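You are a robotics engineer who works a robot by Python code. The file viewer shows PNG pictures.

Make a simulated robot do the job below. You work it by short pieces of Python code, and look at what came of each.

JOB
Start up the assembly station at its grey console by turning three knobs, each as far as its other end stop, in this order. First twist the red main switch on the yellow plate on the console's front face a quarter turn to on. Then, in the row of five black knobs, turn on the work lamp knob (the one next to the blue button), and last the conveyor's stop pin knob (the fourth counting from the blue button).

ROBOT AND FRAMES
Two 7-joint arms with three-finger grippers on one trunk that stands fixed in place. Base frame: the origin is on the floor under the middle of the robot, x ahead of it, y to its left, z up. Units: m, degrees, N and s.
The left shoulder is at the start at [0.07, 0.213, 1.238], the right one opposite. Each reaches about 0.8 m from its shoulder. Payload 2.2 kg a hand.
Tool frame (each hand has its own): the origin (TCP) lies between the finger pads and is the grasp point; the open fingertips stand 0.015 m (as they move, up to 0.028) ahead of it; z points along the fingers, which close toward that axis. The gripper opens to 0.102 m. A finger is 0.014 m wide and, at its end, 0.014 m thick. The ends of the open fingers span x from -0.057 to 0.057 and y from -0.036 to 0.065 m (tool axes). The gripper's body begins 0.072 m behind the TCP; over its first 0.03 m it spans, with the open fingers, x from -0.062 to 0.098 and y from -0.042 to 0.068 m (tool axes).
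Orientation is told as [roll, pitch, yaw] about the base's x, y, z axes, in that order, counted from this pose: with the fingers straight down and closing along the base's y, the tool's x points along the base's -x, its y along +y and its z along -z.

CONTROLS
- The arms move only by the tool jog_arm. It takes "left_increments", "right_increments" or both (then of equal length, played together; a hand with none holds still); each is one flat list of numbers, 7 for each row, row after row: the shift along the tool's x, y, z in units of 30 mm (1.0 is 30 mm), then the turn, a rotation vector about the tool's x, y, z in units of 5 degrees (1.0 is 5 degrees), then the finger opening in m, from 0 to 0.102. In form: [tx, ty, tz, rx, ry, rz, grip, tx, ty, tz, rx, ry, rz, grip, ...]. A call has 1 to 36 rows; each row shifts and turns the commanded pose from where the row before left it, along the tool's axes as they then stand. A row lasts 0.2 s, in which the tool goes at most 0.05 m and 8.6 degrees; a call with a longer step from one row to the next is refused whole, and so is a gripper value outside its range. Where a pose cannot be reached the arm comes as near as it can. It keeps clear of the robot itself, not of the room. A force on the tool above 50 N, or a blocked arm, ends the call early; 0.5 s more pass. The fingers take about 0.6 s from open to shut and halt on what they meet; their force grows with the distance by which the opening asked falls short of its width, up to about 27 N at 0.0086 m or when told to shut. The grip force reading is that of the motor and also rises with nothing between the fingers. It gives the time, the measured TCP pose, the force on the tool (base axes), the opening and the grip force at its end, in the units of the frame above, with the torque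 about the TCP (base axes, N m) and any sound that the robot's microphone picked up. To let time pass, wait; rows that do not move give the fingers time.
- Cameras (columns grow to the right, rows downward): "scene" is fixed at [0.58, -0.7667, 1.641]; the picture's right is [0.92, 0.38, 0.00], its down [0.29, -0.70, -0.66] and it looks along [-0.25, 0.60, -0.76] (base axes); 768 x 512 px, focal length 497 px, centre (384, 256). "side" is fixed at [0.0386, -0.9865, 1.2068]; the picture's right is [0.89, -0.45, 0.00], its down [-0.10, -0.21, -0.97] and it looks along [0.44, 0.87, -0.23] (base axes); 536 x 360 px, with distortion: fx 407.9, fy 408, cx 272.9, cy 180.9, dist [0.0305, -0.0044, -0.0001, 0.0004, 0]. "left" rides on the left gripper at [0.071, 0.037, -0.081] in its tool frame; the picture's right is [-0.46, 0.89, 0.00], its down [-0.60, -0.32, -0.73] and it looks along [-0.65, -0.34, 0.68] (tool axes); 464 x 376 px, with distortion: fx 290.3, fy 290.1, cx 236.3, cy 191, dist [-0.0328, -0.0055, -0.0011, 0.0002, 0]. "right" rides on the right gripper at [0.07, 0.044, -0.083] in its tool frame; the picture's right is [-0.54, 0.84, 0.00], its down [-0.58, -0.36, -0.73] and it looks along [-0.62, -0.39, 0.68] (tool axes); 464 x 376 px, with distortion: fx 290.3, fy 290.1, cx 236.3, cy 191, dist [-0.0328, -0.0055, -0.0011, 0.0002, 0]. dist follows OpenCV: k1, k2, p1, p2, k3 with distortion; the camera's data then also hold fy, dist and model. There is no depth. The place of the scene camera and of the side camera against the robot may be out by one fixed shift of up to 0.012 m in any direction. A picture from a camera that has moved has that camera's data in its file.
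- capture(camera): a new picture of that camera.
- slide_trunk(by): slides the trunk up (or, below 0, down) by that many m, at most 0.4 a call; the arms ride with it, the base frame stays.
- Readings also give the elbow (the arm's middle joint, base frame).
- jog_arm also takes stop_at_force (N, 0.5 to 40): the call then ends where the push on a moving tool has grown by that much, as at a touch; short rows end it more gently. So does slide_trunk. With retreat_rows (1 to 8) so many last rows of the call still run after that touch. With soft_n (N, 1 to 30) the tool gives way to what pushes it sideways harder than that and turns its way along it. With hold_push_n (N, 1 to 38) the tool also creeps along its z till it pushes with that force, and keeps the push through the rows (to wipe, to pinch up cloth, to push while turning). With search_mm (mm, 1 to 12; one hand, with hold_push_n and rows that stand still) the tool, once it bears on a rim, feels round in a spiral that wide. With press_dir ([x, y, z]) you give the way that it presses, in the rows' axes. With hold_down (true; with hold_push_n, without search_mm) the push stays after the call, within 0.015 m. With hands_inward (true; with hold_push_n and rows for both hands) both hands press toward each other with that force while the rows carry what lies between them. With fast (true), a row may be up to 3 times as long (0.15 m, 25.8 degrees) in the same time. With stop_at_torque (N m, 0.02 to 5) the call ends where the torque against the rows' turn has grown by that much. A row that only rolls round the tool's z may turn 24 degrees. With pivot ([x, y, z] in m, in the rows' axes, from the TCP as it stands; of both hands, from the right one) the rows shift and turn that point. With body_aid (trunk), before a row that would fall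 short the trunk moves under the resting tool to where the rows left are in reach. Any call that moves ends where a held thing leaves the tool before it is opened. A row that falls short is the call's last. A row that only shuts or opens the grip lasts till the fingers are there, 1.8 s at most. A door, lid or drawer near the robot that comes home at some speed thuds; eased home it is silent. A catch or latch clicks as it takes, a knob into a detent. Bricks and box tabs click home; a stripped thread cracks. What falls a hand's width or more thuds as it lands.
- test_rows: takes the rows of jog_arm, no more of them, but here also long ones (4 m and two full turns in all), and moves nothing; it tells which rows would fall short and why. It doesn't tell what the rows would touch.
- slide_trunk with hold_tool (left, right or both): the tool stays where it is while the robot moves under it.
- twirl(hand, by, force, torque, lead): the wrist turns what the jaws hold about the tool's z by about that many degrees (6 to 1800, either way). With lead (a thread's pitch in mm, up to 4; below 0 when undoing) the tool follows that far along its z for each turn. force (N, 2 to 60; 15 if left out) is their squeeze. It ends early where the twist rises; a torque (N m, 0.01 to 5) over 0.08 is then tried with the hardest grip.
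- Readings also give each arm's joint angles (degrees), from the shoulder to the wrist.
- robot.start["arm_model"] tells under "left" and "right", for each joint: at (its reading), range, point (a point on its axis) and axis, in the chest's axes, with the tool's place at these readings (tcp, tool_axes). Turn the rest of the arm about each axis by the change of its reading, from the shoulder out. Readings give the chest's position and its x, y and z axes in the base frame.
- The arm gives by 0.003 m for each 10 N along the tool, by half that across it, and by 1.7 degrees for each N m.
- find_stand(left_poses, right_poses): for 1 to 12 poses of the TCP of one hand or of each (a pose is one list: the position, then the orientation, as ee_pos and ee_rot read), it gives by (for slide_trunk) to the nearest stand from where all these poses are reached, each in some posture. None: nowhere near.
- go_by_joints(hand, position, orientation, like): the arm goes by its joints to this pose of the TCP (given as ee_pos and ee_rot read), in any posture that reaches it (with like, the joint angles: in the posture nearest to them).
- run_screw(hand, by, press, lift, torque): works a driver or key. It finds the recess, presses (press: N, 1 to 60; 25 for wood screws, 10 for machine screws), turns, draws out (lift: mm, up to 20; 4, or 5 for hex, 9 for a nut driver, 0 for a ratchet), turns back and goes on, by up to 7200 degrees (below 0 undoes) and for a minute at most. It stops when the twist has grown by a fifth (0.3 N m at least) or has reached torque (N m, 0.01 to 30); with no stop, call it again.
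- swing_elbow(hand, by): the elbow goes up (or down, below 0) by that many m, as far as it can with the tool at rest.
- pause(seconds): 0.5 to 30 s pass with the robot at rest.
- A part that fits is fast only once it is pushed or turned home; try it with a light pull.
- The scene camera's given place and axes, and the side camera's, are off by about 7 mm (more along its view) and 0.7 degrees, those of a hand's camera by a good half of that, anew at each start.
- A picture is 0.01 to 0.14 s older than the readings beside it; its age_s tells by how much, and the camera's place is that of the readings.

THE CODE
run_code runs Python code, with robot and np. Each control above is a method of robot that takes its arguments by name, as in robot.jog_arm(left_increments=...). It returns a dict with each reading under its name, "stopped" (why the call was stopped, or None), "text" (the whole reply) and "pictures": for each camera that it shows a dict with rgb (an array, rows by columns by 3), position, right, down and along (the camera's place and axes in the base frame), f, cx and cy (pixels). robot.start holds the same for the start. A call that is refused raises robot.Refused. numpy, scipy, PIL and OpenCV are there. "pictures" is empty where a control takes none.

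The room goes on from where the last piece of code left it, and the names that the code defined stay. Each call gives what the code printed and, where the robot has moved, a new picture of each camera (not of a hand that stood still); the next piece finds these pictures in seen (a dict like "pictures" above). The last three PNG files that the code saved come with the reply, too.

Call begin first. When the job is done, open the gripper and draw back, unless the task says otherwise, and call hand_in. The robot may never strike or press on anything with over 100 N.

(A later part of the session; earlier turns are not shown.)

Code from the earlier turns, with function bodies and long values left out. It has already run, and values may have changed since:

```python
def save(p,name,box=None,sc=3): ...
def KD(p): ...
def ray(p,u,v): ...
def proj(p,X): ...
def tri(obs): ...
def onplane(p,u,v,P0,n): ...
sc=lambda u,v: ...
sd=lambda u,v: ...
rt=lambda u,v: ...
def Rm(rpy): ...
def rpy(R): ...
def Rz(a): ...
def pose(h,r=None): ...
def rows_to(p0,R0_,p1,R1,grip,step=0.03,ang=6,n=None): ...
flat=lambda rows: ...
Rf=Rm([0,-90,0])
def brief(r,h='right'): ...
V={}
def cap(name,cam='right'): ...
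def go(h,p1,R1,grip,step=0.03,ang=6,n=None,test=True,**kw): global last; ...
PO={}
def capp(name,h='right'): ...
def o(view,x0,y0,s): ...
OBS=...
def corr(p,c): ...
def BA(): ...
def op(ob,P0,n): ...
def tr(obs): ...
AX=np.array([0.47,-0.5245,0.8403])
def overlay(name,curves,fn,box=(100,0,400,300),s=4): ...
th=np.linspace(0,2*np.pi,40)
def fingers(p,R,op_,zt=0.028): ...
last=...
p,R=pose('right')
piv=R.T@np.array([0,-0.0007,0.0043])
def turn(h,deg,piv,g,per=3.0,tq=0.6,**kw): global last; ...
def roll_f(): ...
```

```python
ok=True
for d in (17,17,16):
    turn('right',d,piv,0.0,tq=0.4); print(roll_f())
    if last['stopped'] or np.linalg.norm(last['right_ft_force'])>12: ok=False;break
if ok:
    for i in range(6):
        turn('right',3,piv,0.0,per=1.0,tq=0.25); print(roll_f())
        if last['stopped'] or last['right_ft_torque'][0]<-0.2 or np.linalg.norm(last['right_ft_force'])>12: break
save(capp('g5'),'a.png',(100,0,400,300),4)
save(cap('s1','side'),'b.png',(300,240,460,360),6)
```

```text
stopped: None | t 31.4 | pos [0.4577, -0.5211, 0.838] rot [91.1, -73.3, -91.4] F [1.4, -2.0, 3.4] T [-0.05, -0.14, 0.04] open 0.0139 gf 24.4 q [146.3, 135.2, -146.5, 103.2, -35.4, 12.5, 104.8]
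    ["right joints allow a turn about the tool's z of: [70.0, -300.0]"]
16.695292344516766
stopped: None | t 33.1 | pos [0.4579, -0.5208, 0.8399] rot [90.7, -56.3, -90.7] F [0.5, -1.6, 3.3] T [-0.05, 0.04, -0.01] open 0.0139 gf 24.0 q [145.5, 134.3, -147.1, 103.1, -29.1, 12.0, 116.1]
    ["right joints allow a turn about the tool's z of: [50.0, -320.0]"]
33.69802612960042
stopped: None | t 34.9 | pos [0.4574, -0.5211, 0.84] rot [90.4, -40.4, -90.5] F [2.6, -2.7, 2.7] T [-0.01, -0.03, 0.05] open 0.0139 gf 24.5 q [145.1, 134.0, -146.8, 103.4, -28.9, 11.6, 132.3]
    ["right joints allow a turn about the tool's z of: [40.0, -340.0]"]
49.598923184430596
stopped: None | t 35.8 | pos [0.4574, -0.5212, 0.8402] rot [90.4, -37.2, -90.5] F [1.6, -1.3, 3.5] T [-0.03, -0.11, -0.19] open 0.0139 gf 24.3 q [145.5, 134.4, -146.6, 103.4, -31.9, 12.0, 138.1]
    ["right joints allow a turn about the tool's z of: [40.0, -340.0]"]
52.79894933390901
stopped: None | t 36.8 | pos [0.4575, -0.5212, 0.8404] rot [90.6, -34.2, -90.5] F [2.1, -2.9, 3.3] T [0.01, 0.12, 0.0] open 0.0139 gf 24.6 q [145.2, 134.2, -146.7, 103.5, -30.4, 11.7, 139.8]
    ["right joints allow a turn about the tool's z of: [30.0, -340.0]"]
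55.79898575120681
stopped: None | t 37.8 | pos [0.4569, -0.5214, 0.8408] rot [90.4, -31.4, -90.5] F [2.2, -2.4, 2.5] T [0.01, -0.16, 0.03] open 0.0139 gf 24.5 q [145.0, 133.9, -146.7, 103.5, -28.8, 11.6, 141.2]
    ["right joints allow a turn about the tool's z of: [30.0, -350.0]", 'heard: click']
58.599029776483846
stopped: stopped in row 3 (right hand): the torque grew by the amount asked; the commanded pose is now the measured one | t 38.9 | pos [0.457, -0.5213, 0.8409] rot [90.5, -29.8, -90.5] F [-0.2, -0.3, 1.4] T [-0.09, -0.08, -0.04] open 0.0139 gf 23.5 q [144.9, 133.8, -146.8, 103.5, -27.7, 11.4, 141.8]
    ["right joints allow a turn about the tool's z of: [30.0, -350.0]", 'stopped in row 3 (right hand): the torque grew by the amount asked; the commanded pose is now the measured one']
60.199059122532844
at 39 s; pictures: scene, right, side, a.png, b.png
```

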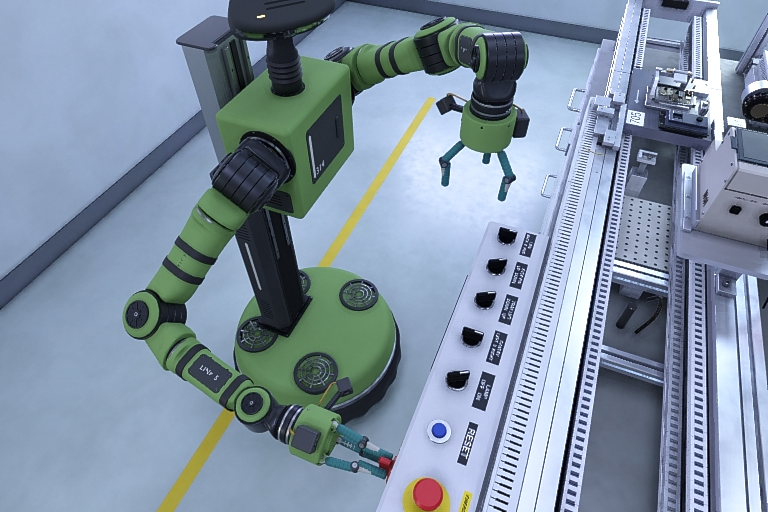

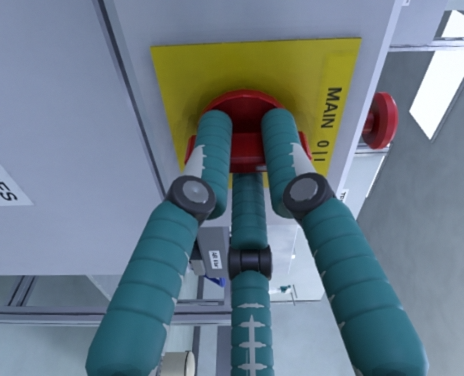

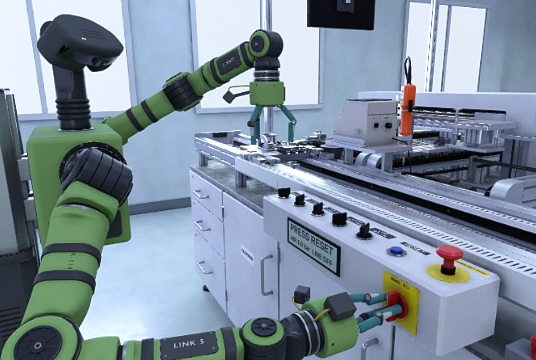

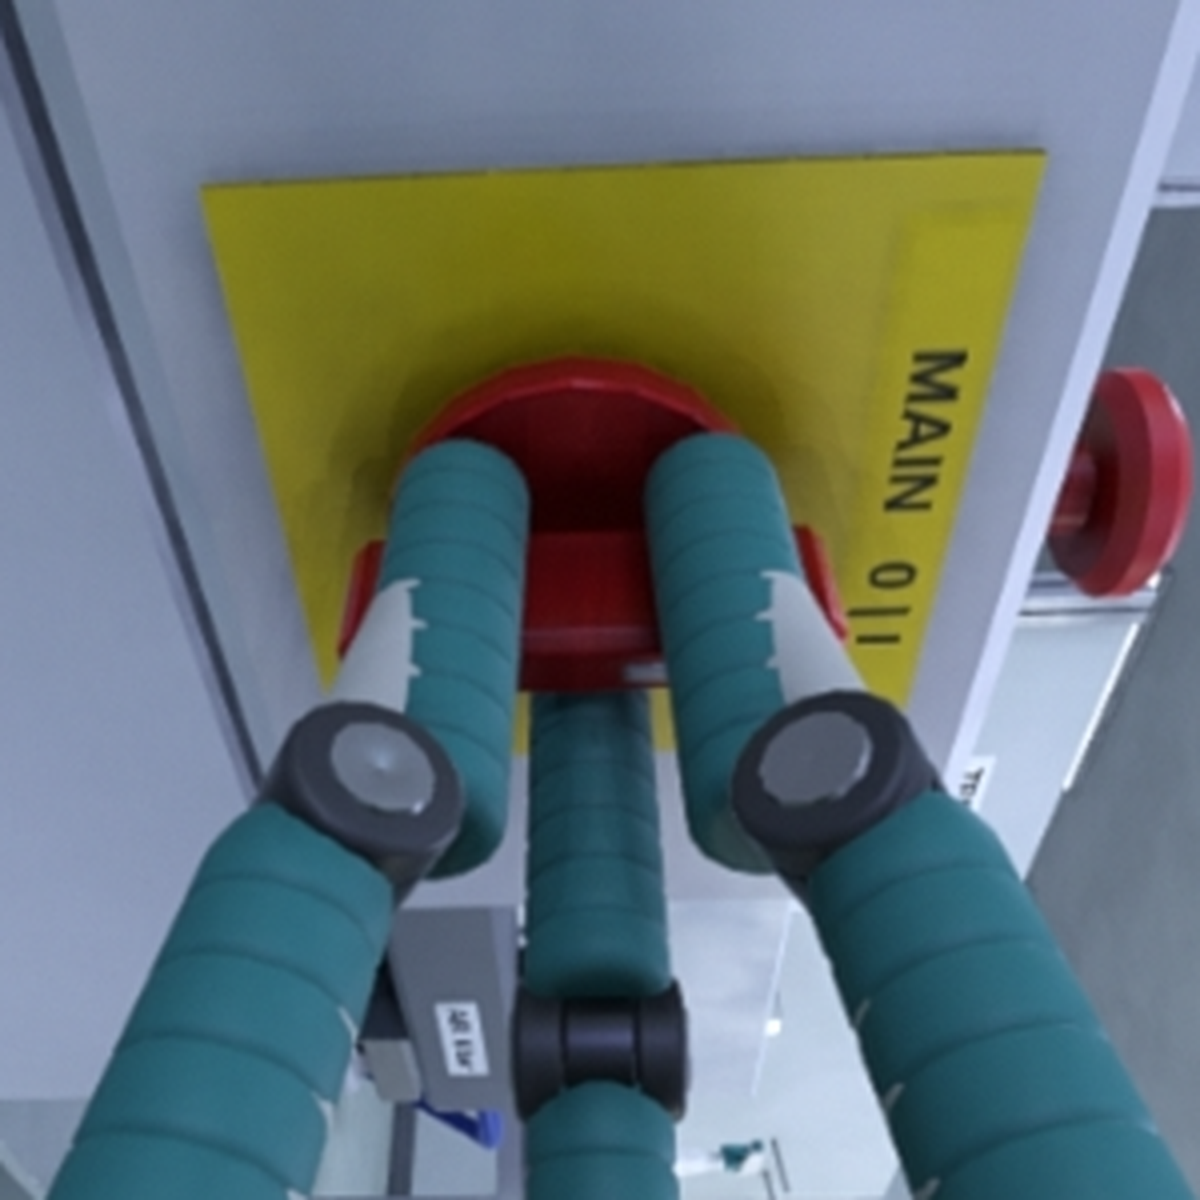

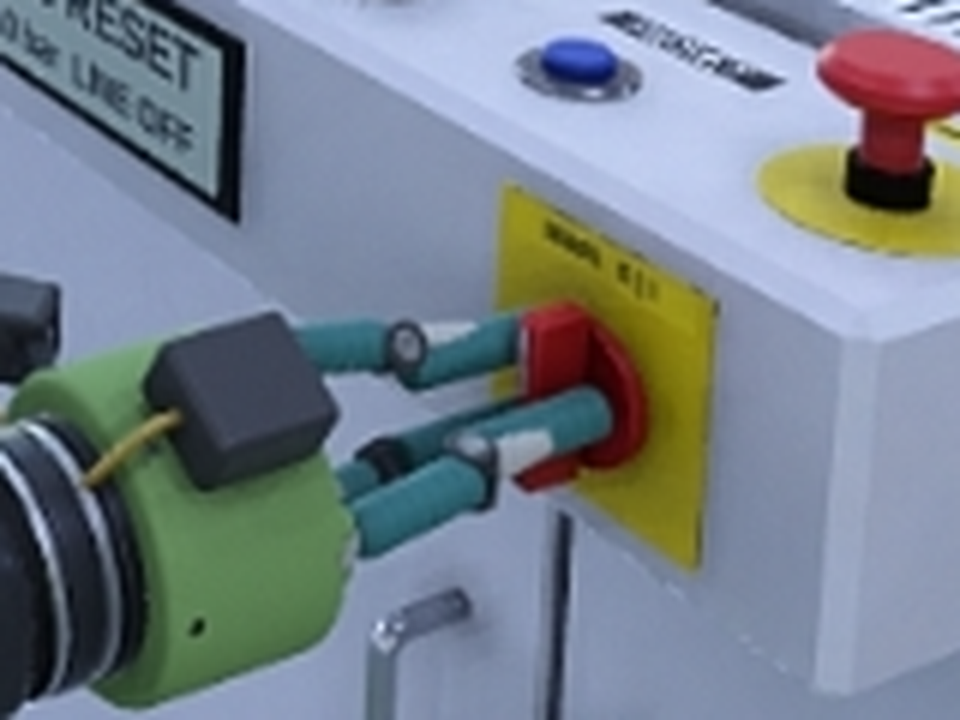

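```python
last=robot.jog_arm(right_increments=[0,0,0,0,0,0,0.036]*3);brief(last)
p,R=pose('right')
go('right',[0.41,p[1],p[2]],R,0.036,step=0.008,stop_at_force=4)
last=robot.jog_arm(right_increments=[0,0,0,0,0,0,0.1]*2);brief(last)
save(capp('g6'),'a.png',(100,0,400,220),4)
save(cap('s1','side'),'b.png',(270,180,470,360),5)
```

```text
stopped: None | t 39.9 | pos [0.4569, -0.5213, 0.8408] rot [90.5, -29.8, -90.5] F [-0.6, 0.9, -0.1] T [-0.01, 0.0, 0.0] open 0.0338 gf 0.2 q [144.9, 133.8, -146.8, 103.5, -27.7, 11.4, 141.8]
stopped: None | t 42.5 | pos [0.41, -0.5211, 0.8405] rot [90.5, -29.8, -90.5] F [-0.3, -0.3, -0.4] T [-0.03, 0.0, -0.01] open 0.0338 gf 0.1 q [135.9, 139.3, -139.2, 108.3, -26.3, 15.4, 140.3]
stopped: None | t 43.4 | pos [0.4101, -0.5212, 0.8404] rot [90.5, -29.8, -90.5] F [-0.1, 0.0, 1.5] T [-0.02, -0.01, -0.02] open 0.0979 gf 0.1 q [135.9, 139.3, -139.2, 108.3, -26.2, 15.4, 140.3]
at 43 s; pictures: scene, right, side, a.png, b.png
```

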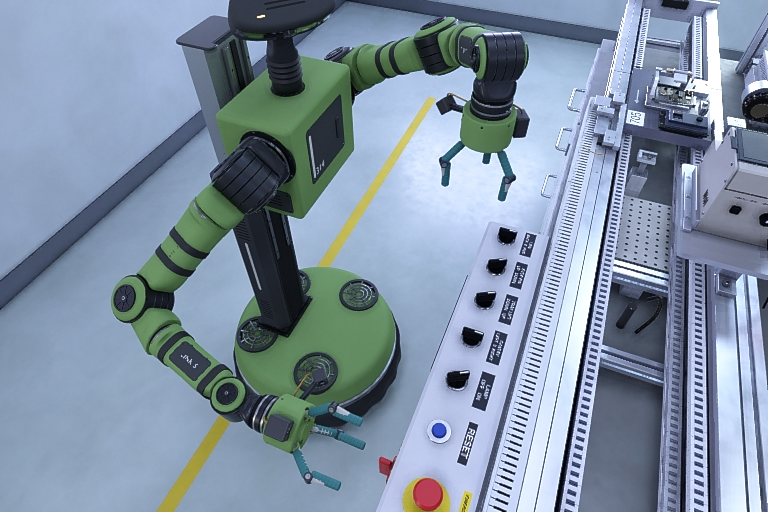

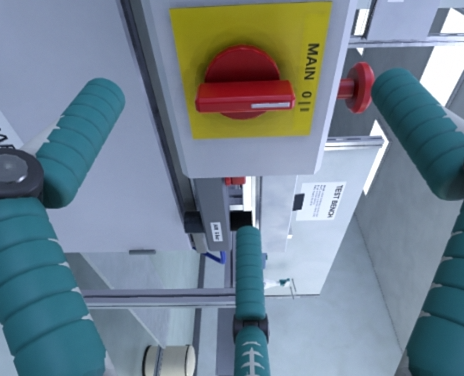

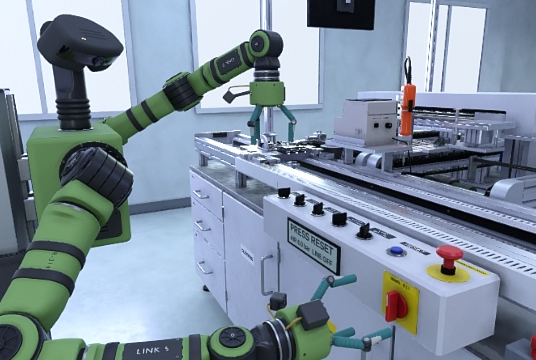

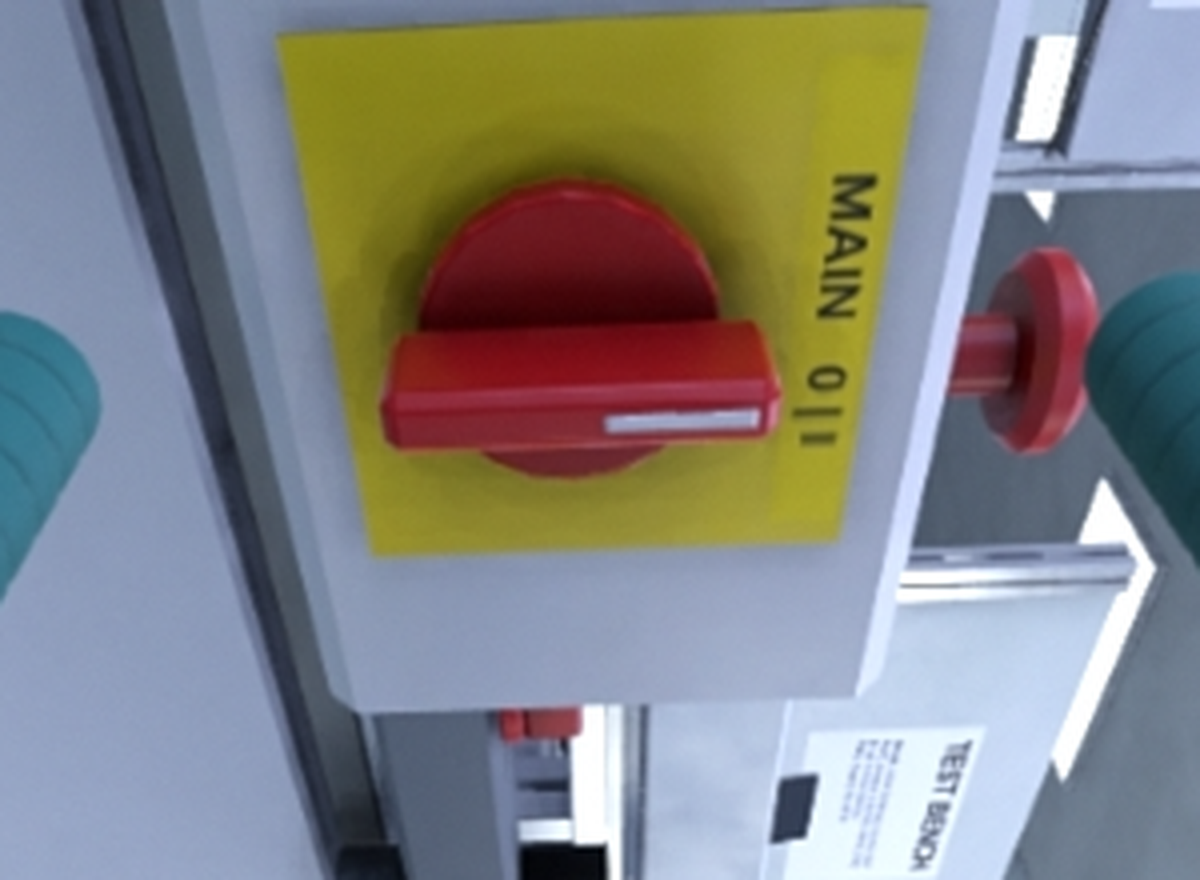

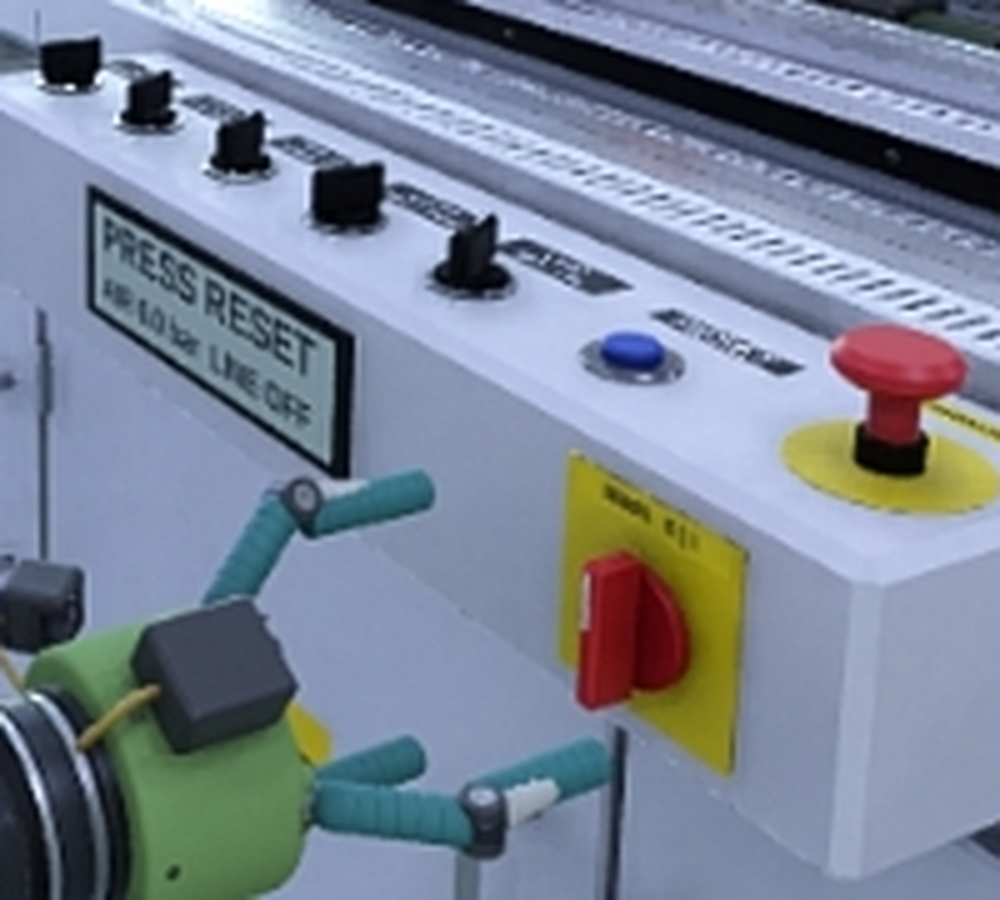

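```python
go('right',[0.385,-0.522,0.86],Rf@Rz(0),0.1,ang=8)
last=robot.slide_trunk(by=0.15);brief(last)
p0,Rc=pose('right')
rows=rows_to(p0,Rc,np.array([0.42,-0.42,1.08]),Rm([0,0,0]),0.1)
print(robot.test_rows(right_increments=flat(rows))['text'])
go('right',[0.42,-0.42,1.08],Rm([0,0,0]),0.1)
print(last['right_elbow'])
```

```text
stopped: None | t 45.6 | pos [0.3856, -0.5215, 0.8611] rot [9.1, -89.8, -9.2] F [-0.6, -0.6, -0.2] T [0.0, 0.01, -0.01] open 0.0979 gf 0.1 q [134.4, 144.3, -131.7, 112.7, -46.8, 19.8, 101.2]
stopped: None | t 48.0 | pos [0.3863, -0.5225, 1.0095] rot [22.6, -89.8, -22.7] F [-0.3, 0.0, -1.8] T [0.03, -0.03, 0.0] open 0.0979 gf 0.2 q [134.3, 144.2, -131.8, 112.6, -46.2, 19.7, 100.7]
every row is in reach
stopped: None | t 53.2 | pos [0.418, -0.4194, 1.081] rot [-0.2, -0.2, 0.4] F [0.7, -0.4, -0.1] T [-0.02, -0.01, 0.0] open 0.0979 gf 0.0 q [-15.4, 129.7, 3.5, 99.7, 126.7, -71.2, 10.0]
[0.1486, -0.4453, 1.3678]
at 53 s; pictures: scene, right, left, side
```

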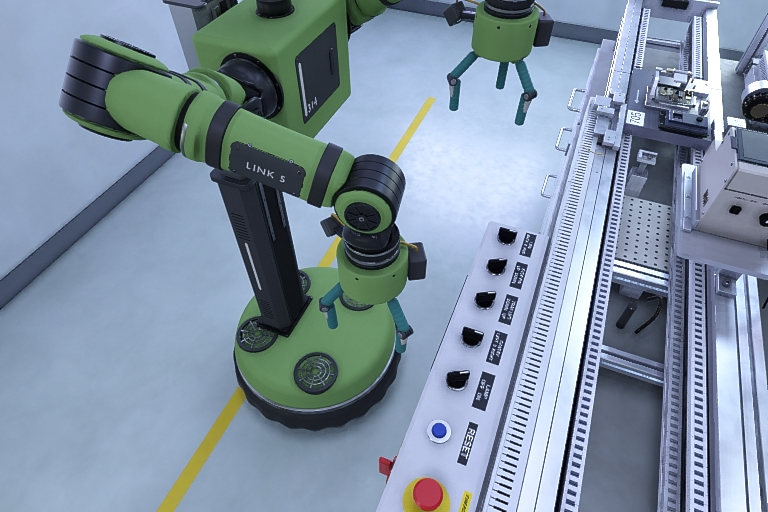

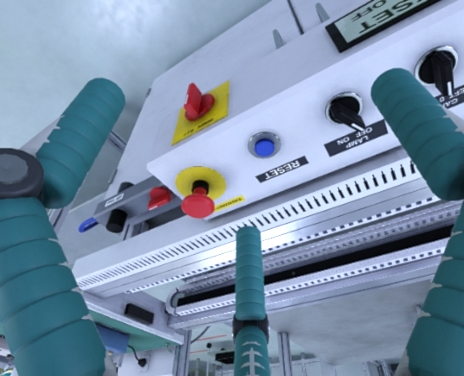

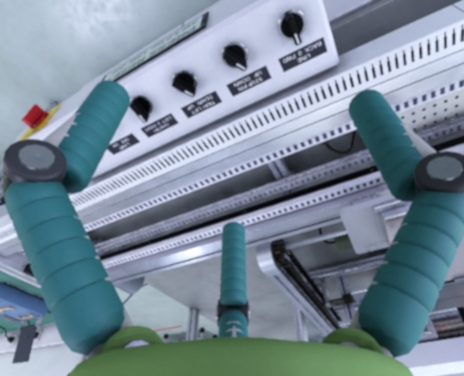

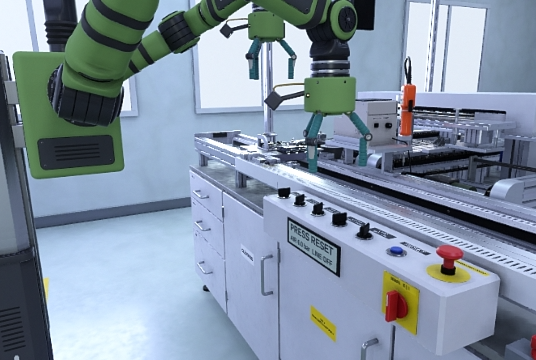

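```python
go('right',[0.538,-0.372,1.04],Rm([0,0,0]),0.1)
for nm,a in [('k-60',-60),('k60',60),('k120',120)]:
    go('right',[0.538,-0.372,0.985],Rm([0,0,a]),0.1,ang=8)
    capp(nm); save(V[nm],nm+'.png',(100,0,400,220),4)
    print(V[nm]['position'],last['right_elbow'])
```

```text
stopped: None | t 54.8 | pos [0.539, -0.3734, 1.0405] rot [0.4, 0.1, -0.3] F [0.8, 0.1, 0.2] T [0.0, -0.03, 0.03] open 0.0979 gf 0.0 q [-50.2, 139.4, 29.4, 72.9, 129.5, -72.5, 10.0]
stopped: None | t 56.9 | pos [0.5379, -0.3724, 0.9841] rot [-0.1, -0.1, -59.9] F [-0.3, 0.5, -0.3] T [0.01, 0.0, 0.0] open 0.0979 gf 0.1 q [-54.9, 140.0, 26.5, 75.5, 129.0, -64.0, 70.9]
[ 0.5409 -0.289   1.0679] [0.282, -0.3983, 1.3058]
stopped: None | t 60.4 | pos [0.537, -0.3715, 0.986] rot [-0.2, 0.2, 60.0] F [0.1, 0.1, -0.2] T [-0.02, -0.01, 0.01] open 0.0979 gf 0.0 q [-61.5, 132.7, 43.2, 75.7, 115.4, -72.1, -43.5]
[ 0.4637 -0.4084  1.0679] [0.2698, -0.4203, 1.2746]
stopped: None | t 62.6 | pos [0.5386, -0.372, 0.9847] rot [0.0, 0.0, 120.0] F [0.0, 0.2, -0.3] T [0.04, 0.03, -0.01] open 0.0979 gf 0.0 q [-61.3, 133.2, 42.1, 75.1, 116.6, -71.5, -104.3]
[ 0.5347 -0.4535  1.0693] [0.2736, -0.4188, 1.2733]
at 63 s; pictures: scene, right, side, k-60.png, k60.png, k120.png
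```

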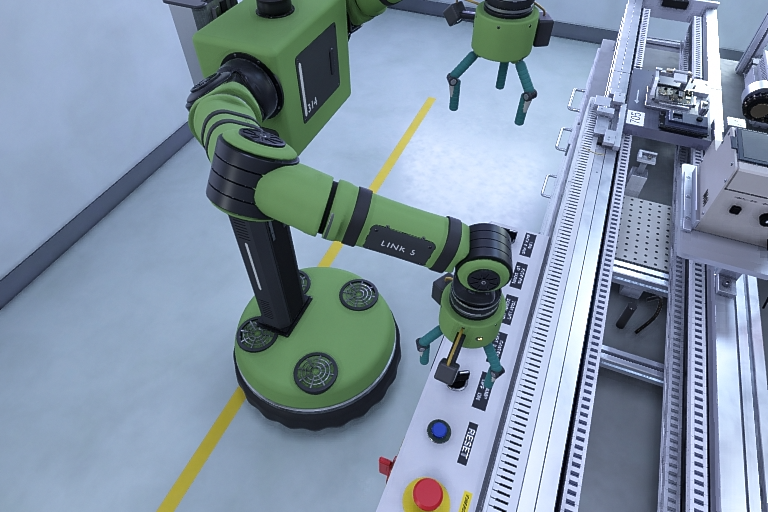

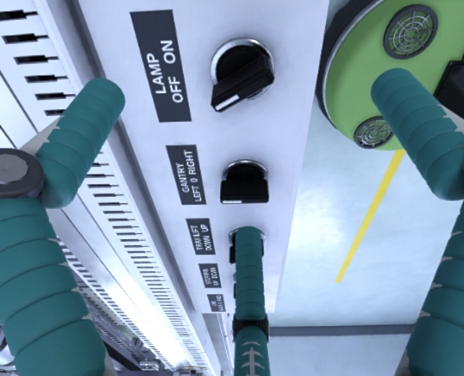

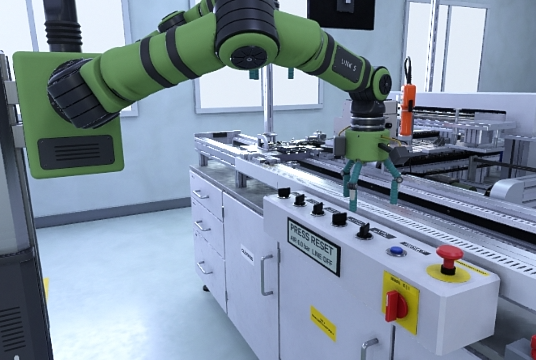

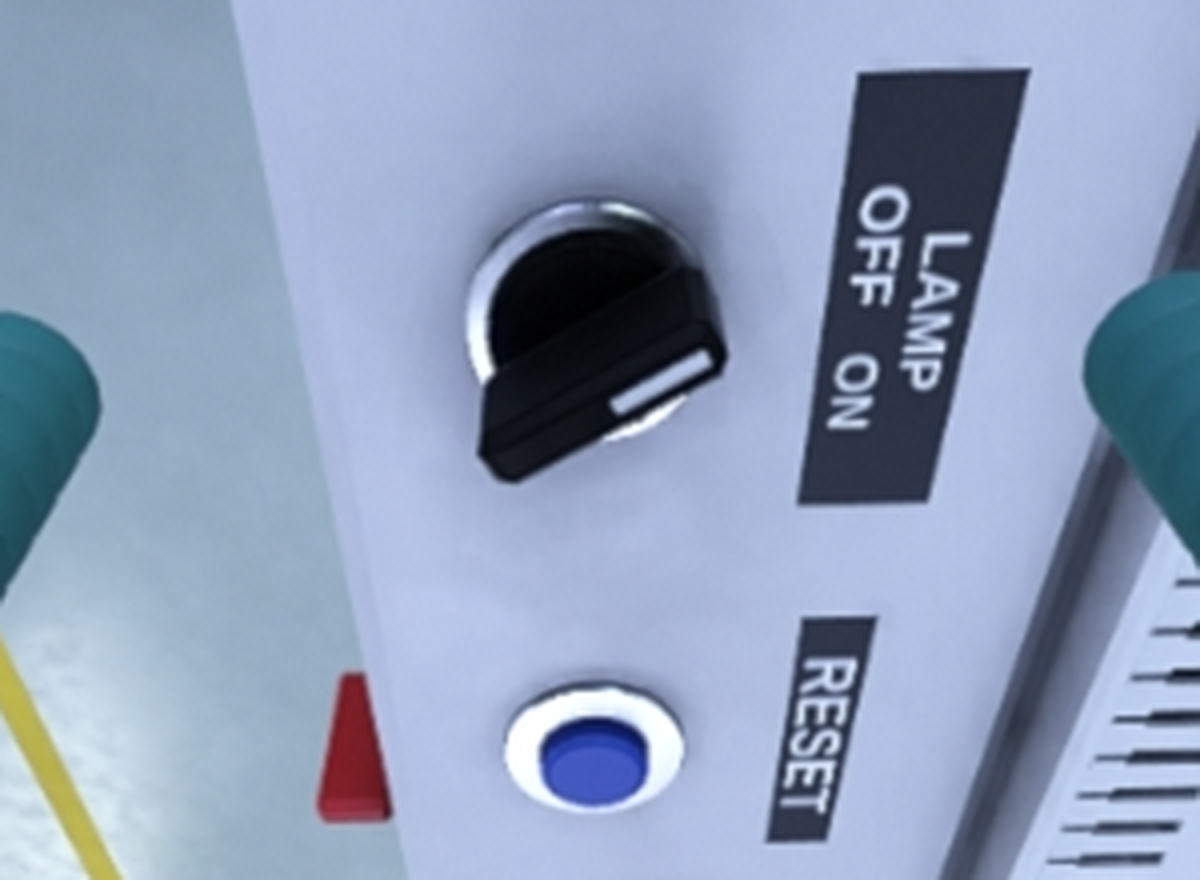

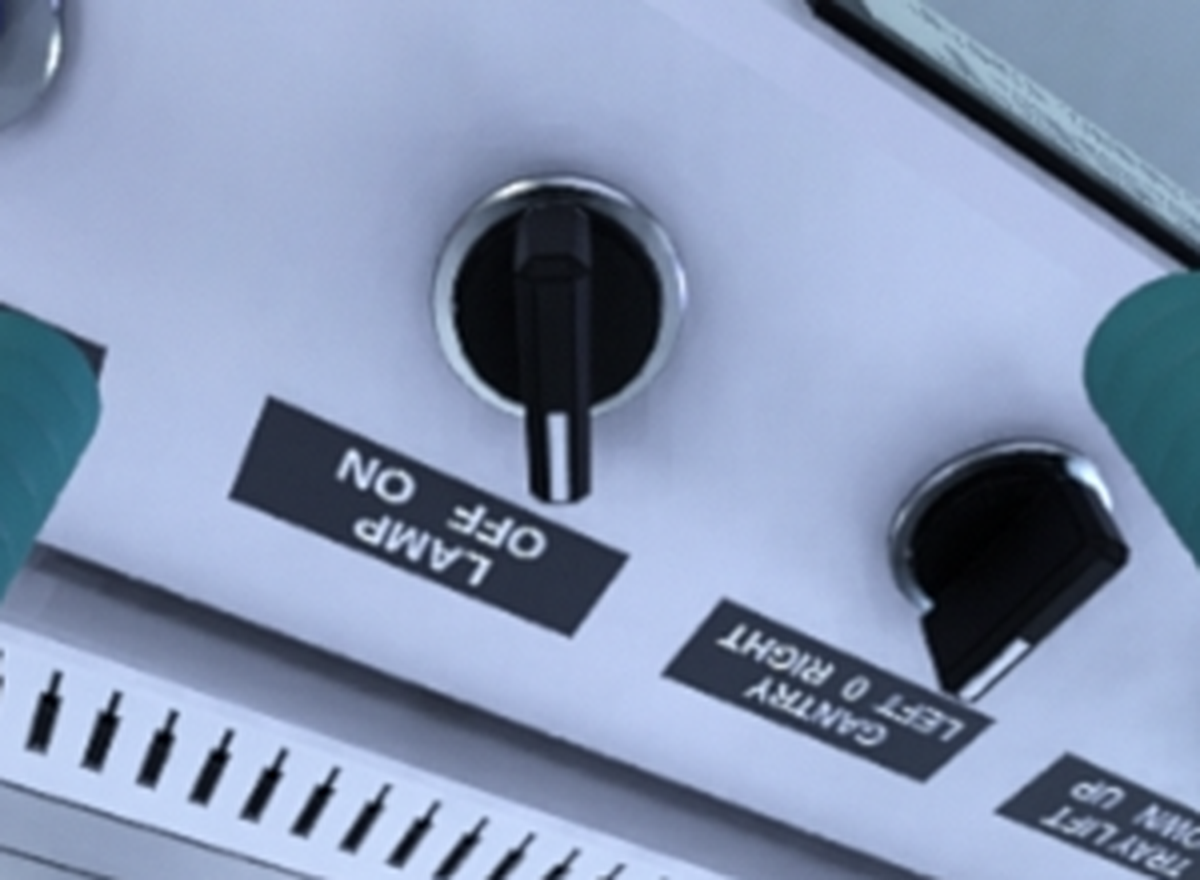

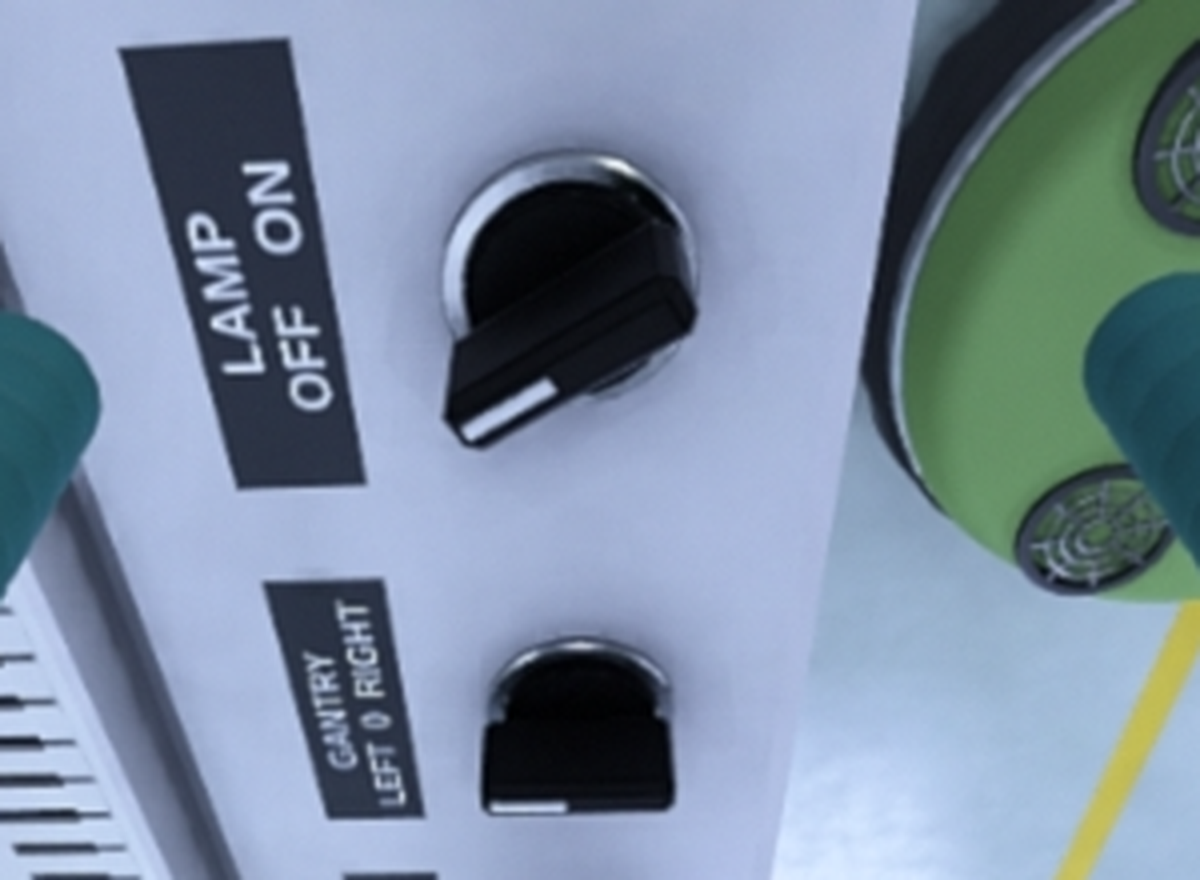

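```python
G=o('k-60',100,0,4);H=o('k60',100,0,4);I=o('k120',100,0,4)
OBS['lampA']+=[G(859,72),H(630,555),I(367,484)]
OBS['lampB']+=[G(1031,68),H(573,638),I(237,489)]
OBS['lampC']+=[G(928,501),H(228,497),I(118,48)]
OBS['lampD']+=[G(797,505),H(268,395),I(290,38)]
OBS['resA']+=[G(802,618)];OBS['resB']+=[G(878,615)];OBS['resC']+=[G(829,841)];OBS['resD']+=[G(766,843)]
OBS['lwi']=[G(614,408),H(557,413),I(552,385)]
OBS['lwo']=[G(710,357),H(560,501),I(466,436)]
CC,X=BA()
d=X['lwo']-X['lwi'];print('angle',np.degrees(np.arctan2(d[1],d[0])))
def circ(l,z):
    Q=np.array([op(ob,[0,0,z],[0,0,1])[:2] for ob in l])
    s=np.linalg.lstsq(np.c_[2*Q,np.ones(len(Q))],(Q**2).sum(1),rcond=None)[0]
    return s[:2],np.sqrt(s[2]+s[0]**2+s[1]**2).round(4)
rim={'G':[G(466,320),G(482,258),G(530,212),G(590,198),G(650,213),G(693,255),G(478,378),G(615,440),G(660,425)],
'H':[H(432,300),H(450,232),H(500,188),H(560,175),H(625,195),H(672,240),H(688,300),H(665,365),H(610,410),H(500,408),H(452,365)],
'I':[I(442,280),I(460,212),I(510,164),I(570,149),I(635,168),I(682,215),I(698,275),I(452,335),I(610,398)]}
for z in (0.907,0.910,0.913):
    for k,l in rim.items(): print(z,k,*circ(l,z))
zt=X['lwi'][2]-0.002
print('sides',op(H(516,290),[0,0,zt],[0,0,1]),op(H(592,290),[0,0,zt],[0,0,1]))
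print('ends',op(G(492,470),[0,0,zt],[0,0,1]),op(G(724,355),[0,0,zt],[0,0,1]),op(I(455,432),[0,0,zt],[0,0,1]),op(I(690,300),[0,0,zt],[0,0,1]))
```

```text
rms before/after 4.497813124294068 1.04183161758803 cam [-0.0033 -0.0021  0.0068] [-0.6103 -0.1227 -0.5474]
BR [ 0.4938 -0.5653  0.8052] raw [ 0.5008 -0.566   0.8049]
BL [ 0.4944 -0.4849  0.8052] raw [ 0.4953 -0.4803  0.8024]
TR [ 0.4933 -0.5642  0.8856] raw [ 0.492  -0.56    0.8854]
TL [ 0.4938 -0.4841  0.8852] raw [ 0.4943 -0.4794  0.8856]
wi [ 0.4675 -0.5203  0.8406] raw [ 0.4703 -0.5176  0.8402]
wo [ 0.4673 -0.5     0.8405] raw [ 0.4699 -0.4962  0.8402]
blue [ 0.5376 -0.4634  0.9086] raw [ 0.5323 -0.4555  0.9154]
resA [ 0.5775 -0.4312  0.901 ] raw [ 0.5793 -0.4258  0.9028]
resB [ 0.5913 -0.4317  0.8998] raw [ 0.5929 -0.4262  0.9016]
resC [ 0.592  -0.4978  0.9   ] raw [ 0.5931 -0.4929  0.9013]
resD [ 0.5777 -0.4966  0.901 ] raw [ 0.5789 -0.4918  0.9021]
lampA [ 0.5732 -0.3415  0.9002] raw [ 0.5744 -0.3365  0.8988]
lampB [ 0.5948 -0.3414  0.9   ] raw [ 0.5968 -0.3365  0.898 ]
lampC [ 0.5953 -0.4068  0.8992] raw [ 0.597  -0.4044  0.8973]
lampD [ 0.5733 -0.4069  0.8997] raw [ 0.574  -0.4044  0.8986]
lwi [ 0.5414 -0.3727  0.9252] raw [ 0.541  -0.3713  0.922 ]
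lwo [ 0.5534 -0.3658  0.9255] raw [ 0.5536 -0.3639  0.9221]
angle 30.013144697813907
0.907 G [ 0.5396 -0.3721] 0.018
0.907 H [ 0.535 -0.375] 0.0176
0.907 I [ 0.5394 -0.3768] 0.0179
0.91 G [ 0.5396 -0.3706] 0.0176
0.91 H [ 0.5337 -0.3756] 0.0173
0.91 I [ 0.5394 -0.3782] 0.0175
0.913 G [ 0.5395 -0.369 ] 0.0173
0.913 H [ 0.5324 -0.3763] 0.017
0.913 I [ 0.5394 -0.3796] 0.0172
sides [ 0.5285 -0.3842  0.9232] [ 0.5241 -0.3761  0.9232]
ends [ 0.5256 -0.3838  0.9232] [ 0.5564 -0.3675  0.9232] [ 0.5554 -0.3647  0.9232] [ 0.5243 -0.3823  0.9232]
at 63 s; pictures: none, as the robot has not moved
```

```python
dirv=lambda a:np.array([np.cos(np.radians(a)),np.sin(np.radians(a)),0])
K1=np.array([0.5392,-0.3743,0.925])
print('root',op(G(590,318),K1+0.0045*dirv(120),dirv(120)),op(I(560,280),K1-0.0045*dirv(120),dirv(120)),op(H(552,203),K1-0.016*dirv(30),dirv(30)))
T1=K1-0.004*dirv(300)
go('right',[T1[0],T1[1],0.975],Rm([0,0,-30]),0.1,ang=8)
last=robot.jog_arm(right_increments=[0,0,0,0,0,0,0.034]*2);brief(last)
go('right',[T1[0],T1[1],0.962],Rm([0,0,-30]),0.034,step=0.005,stop_at_force=3)
def knobmodel(K,a):
    cv=[([[K[0]+0.018*np.cos(t),K[1]+0.018*np.sin(t),K[2]-0.022] for t in th],'cyan')]
    cv.append(([K-[0,0,0.001]+i*0.017*dirv(a)+j*0.0045*dirv(a+90) for i,j in [(1,1),(1,-1),(-1,-1),(-1,1),(1,1)]],'red'))
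    return cv
capp('h1');overlay('h1',fingers(*PO['h1'],0.035,0.027)+knobmodel(K1,30),'a.png')
save(cap('s1','side'),'b.png',(300,170,430,270),8)
```

```text
root [ 0.5395 -0.3689  0.9095] [ 0.5406 -0.3787  0.9087] [ 0.5249 -0.3815  0.9016]
stopped: None | t 67.1 | pos [0.5372, -0.371, 0.9766] rot [-0.1, 0.0, -30.1] F [0.0, 0.1, -0.1] T [-0.03, -0.01, 0.01] open 0.0979 gf 0.1 q [-56.2, 139.4, 27.2, 75.9, 128.0, -63.1, 41.7]
stopped: None | t 68.4 | pos [0.537, -0.3714, 0.9766] rot [-0.1, -0.1, -30.1] F [-0.3, -0.2, 0.4] T [0.02, 0.0, 0.01] open 0.0315 gf 0.2 q [-56.1, 139.4, 27.2, 75.9, 128.0, -63.1, 41.7]
stopped: None | t 69.6 | pos [0.5372, -0.3721, 0.9608] rot [0.2, 0.4, -30.1] F [0.3, 0.1, -1.2] T [-0.02, 0.03, 0.02] open 0.0315 gf 0.1 q [-58.4, 139.3, 27.6, 75.2, 128.1, -61.8, 41.2]
at 70 s; pictures: scene, right, side, a.png, b.png
```

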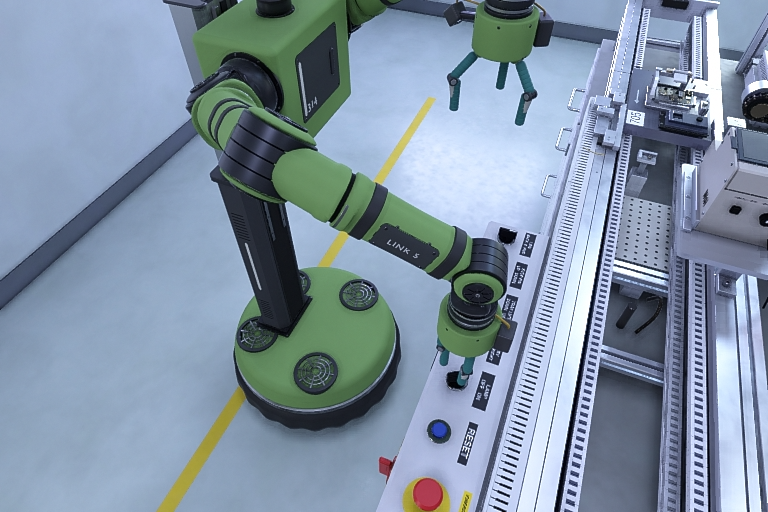

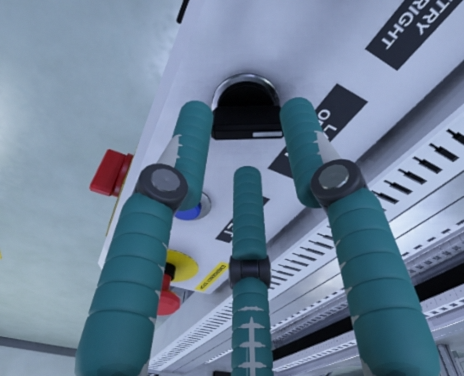

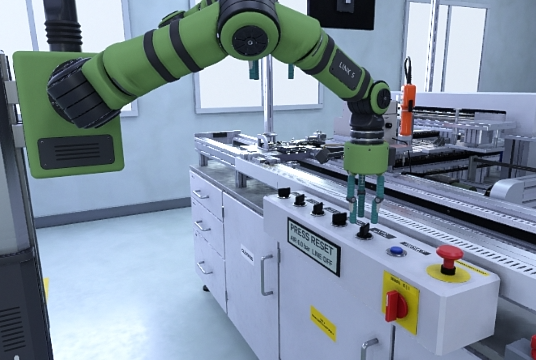

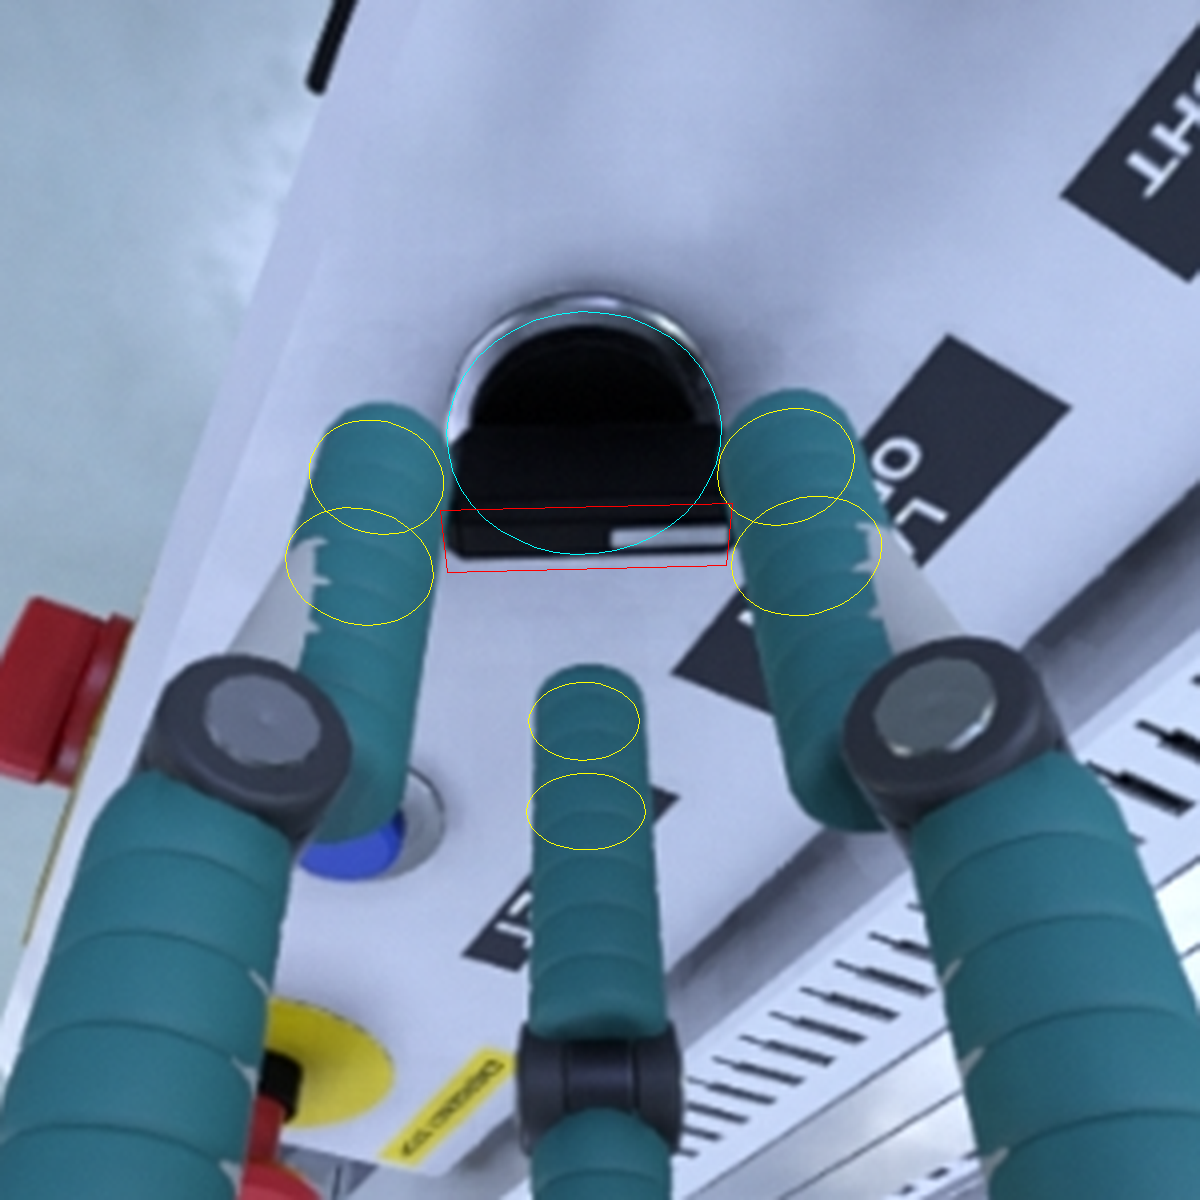

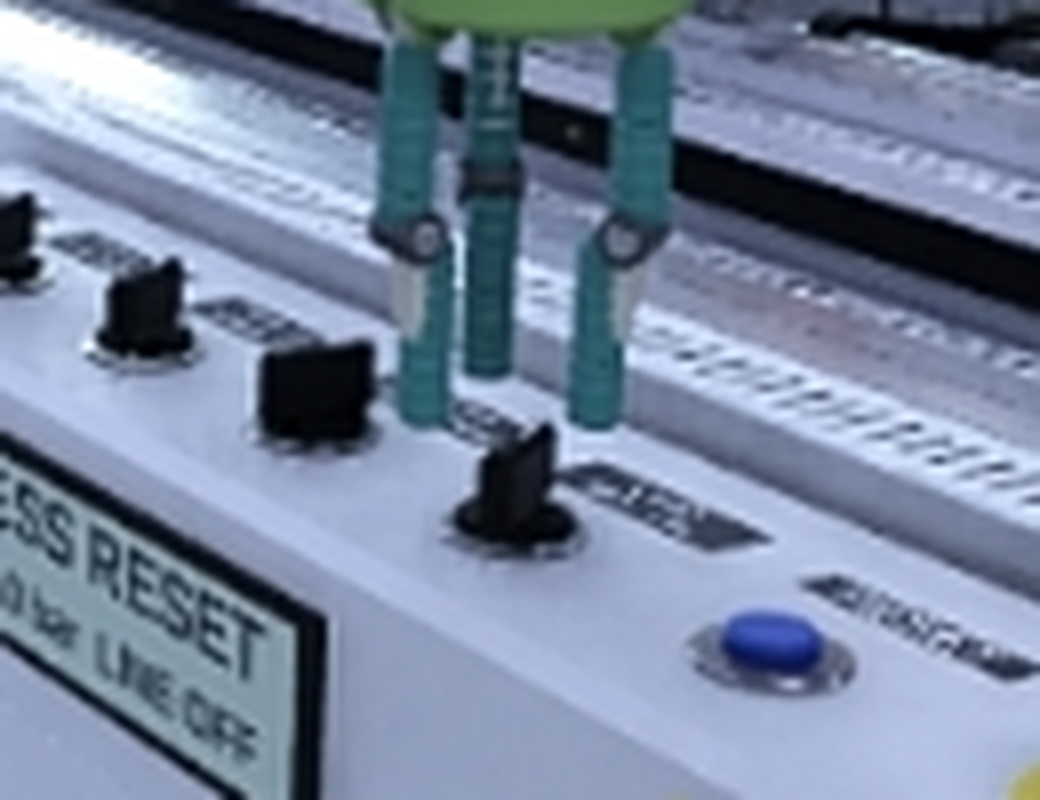

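```python
go('right',[T1[0],T1[1],0.938],Rm([0,0,-30]),0.034,step=0.003,stop_at_force=3)
if not last['stopped']:
    for g in (0.021,0.014,0.008):
        last=robot.jog_arm(right_increments=[0,0,0,0,0,0,g]*3);brief(last)
        if np.linalg.norm(last['right_ft_force'])>8: break
save(capp('h2'),'a.png',(100,0,400,300),4)
save(cap('s1','side'),'b.png',(300,170,430,270),8)
```

```text
stopped: None | t 71.7 | pos [0.5364, -0.3707, 0.9381] rot [0.1, 0.0, -30.1] F [0.8, -0.3, 0.5] T [-0.03, -0.01, -0.01] open 0.0315 gf 0.1 q [-61.0, 139.7, 27.4, 75.5, 127.1, -58.6, 42.2]
stopped: None | t 72.7 | pos [0.5365, -0.3707, 0.9378] rot [0.0, -0.1, -29.8] F [0.6, -1.1, 0.6] T [0.01, 0.01, -0.01] open 0.0192 gf 0.1 q [-61.1, 139.6, 27.4, 75.5, 127.0, -58.6, 41.9]
stopped: None | t 73.7 | pos [0.5384, -0.3715, 0.9383] rot [-0.1, -0.4, -29.9] F [1.9, -2.5, 0.8] T [-0.11, -0.07, -0.01] open 0.0144 gf 8.5 q [-61.0, 139.7, 27.3, 75.4, 126.9, -58.5, 42.0]
stopped: None | t 74.7 | pos [0.5384, -0.3715, 0.9383] rot [-0.3, -0.4, -29.9] F [2.1, -3.3, 0.1] T [-0.02, 0.01, -0.02] open 0.0142 gf 26.6 q [-61.0, 139.7, 27.3, 75.6, 126.7, -58.4, 42.2]
at 75 s; pictures: scene, right, side, a.png, b.png
```

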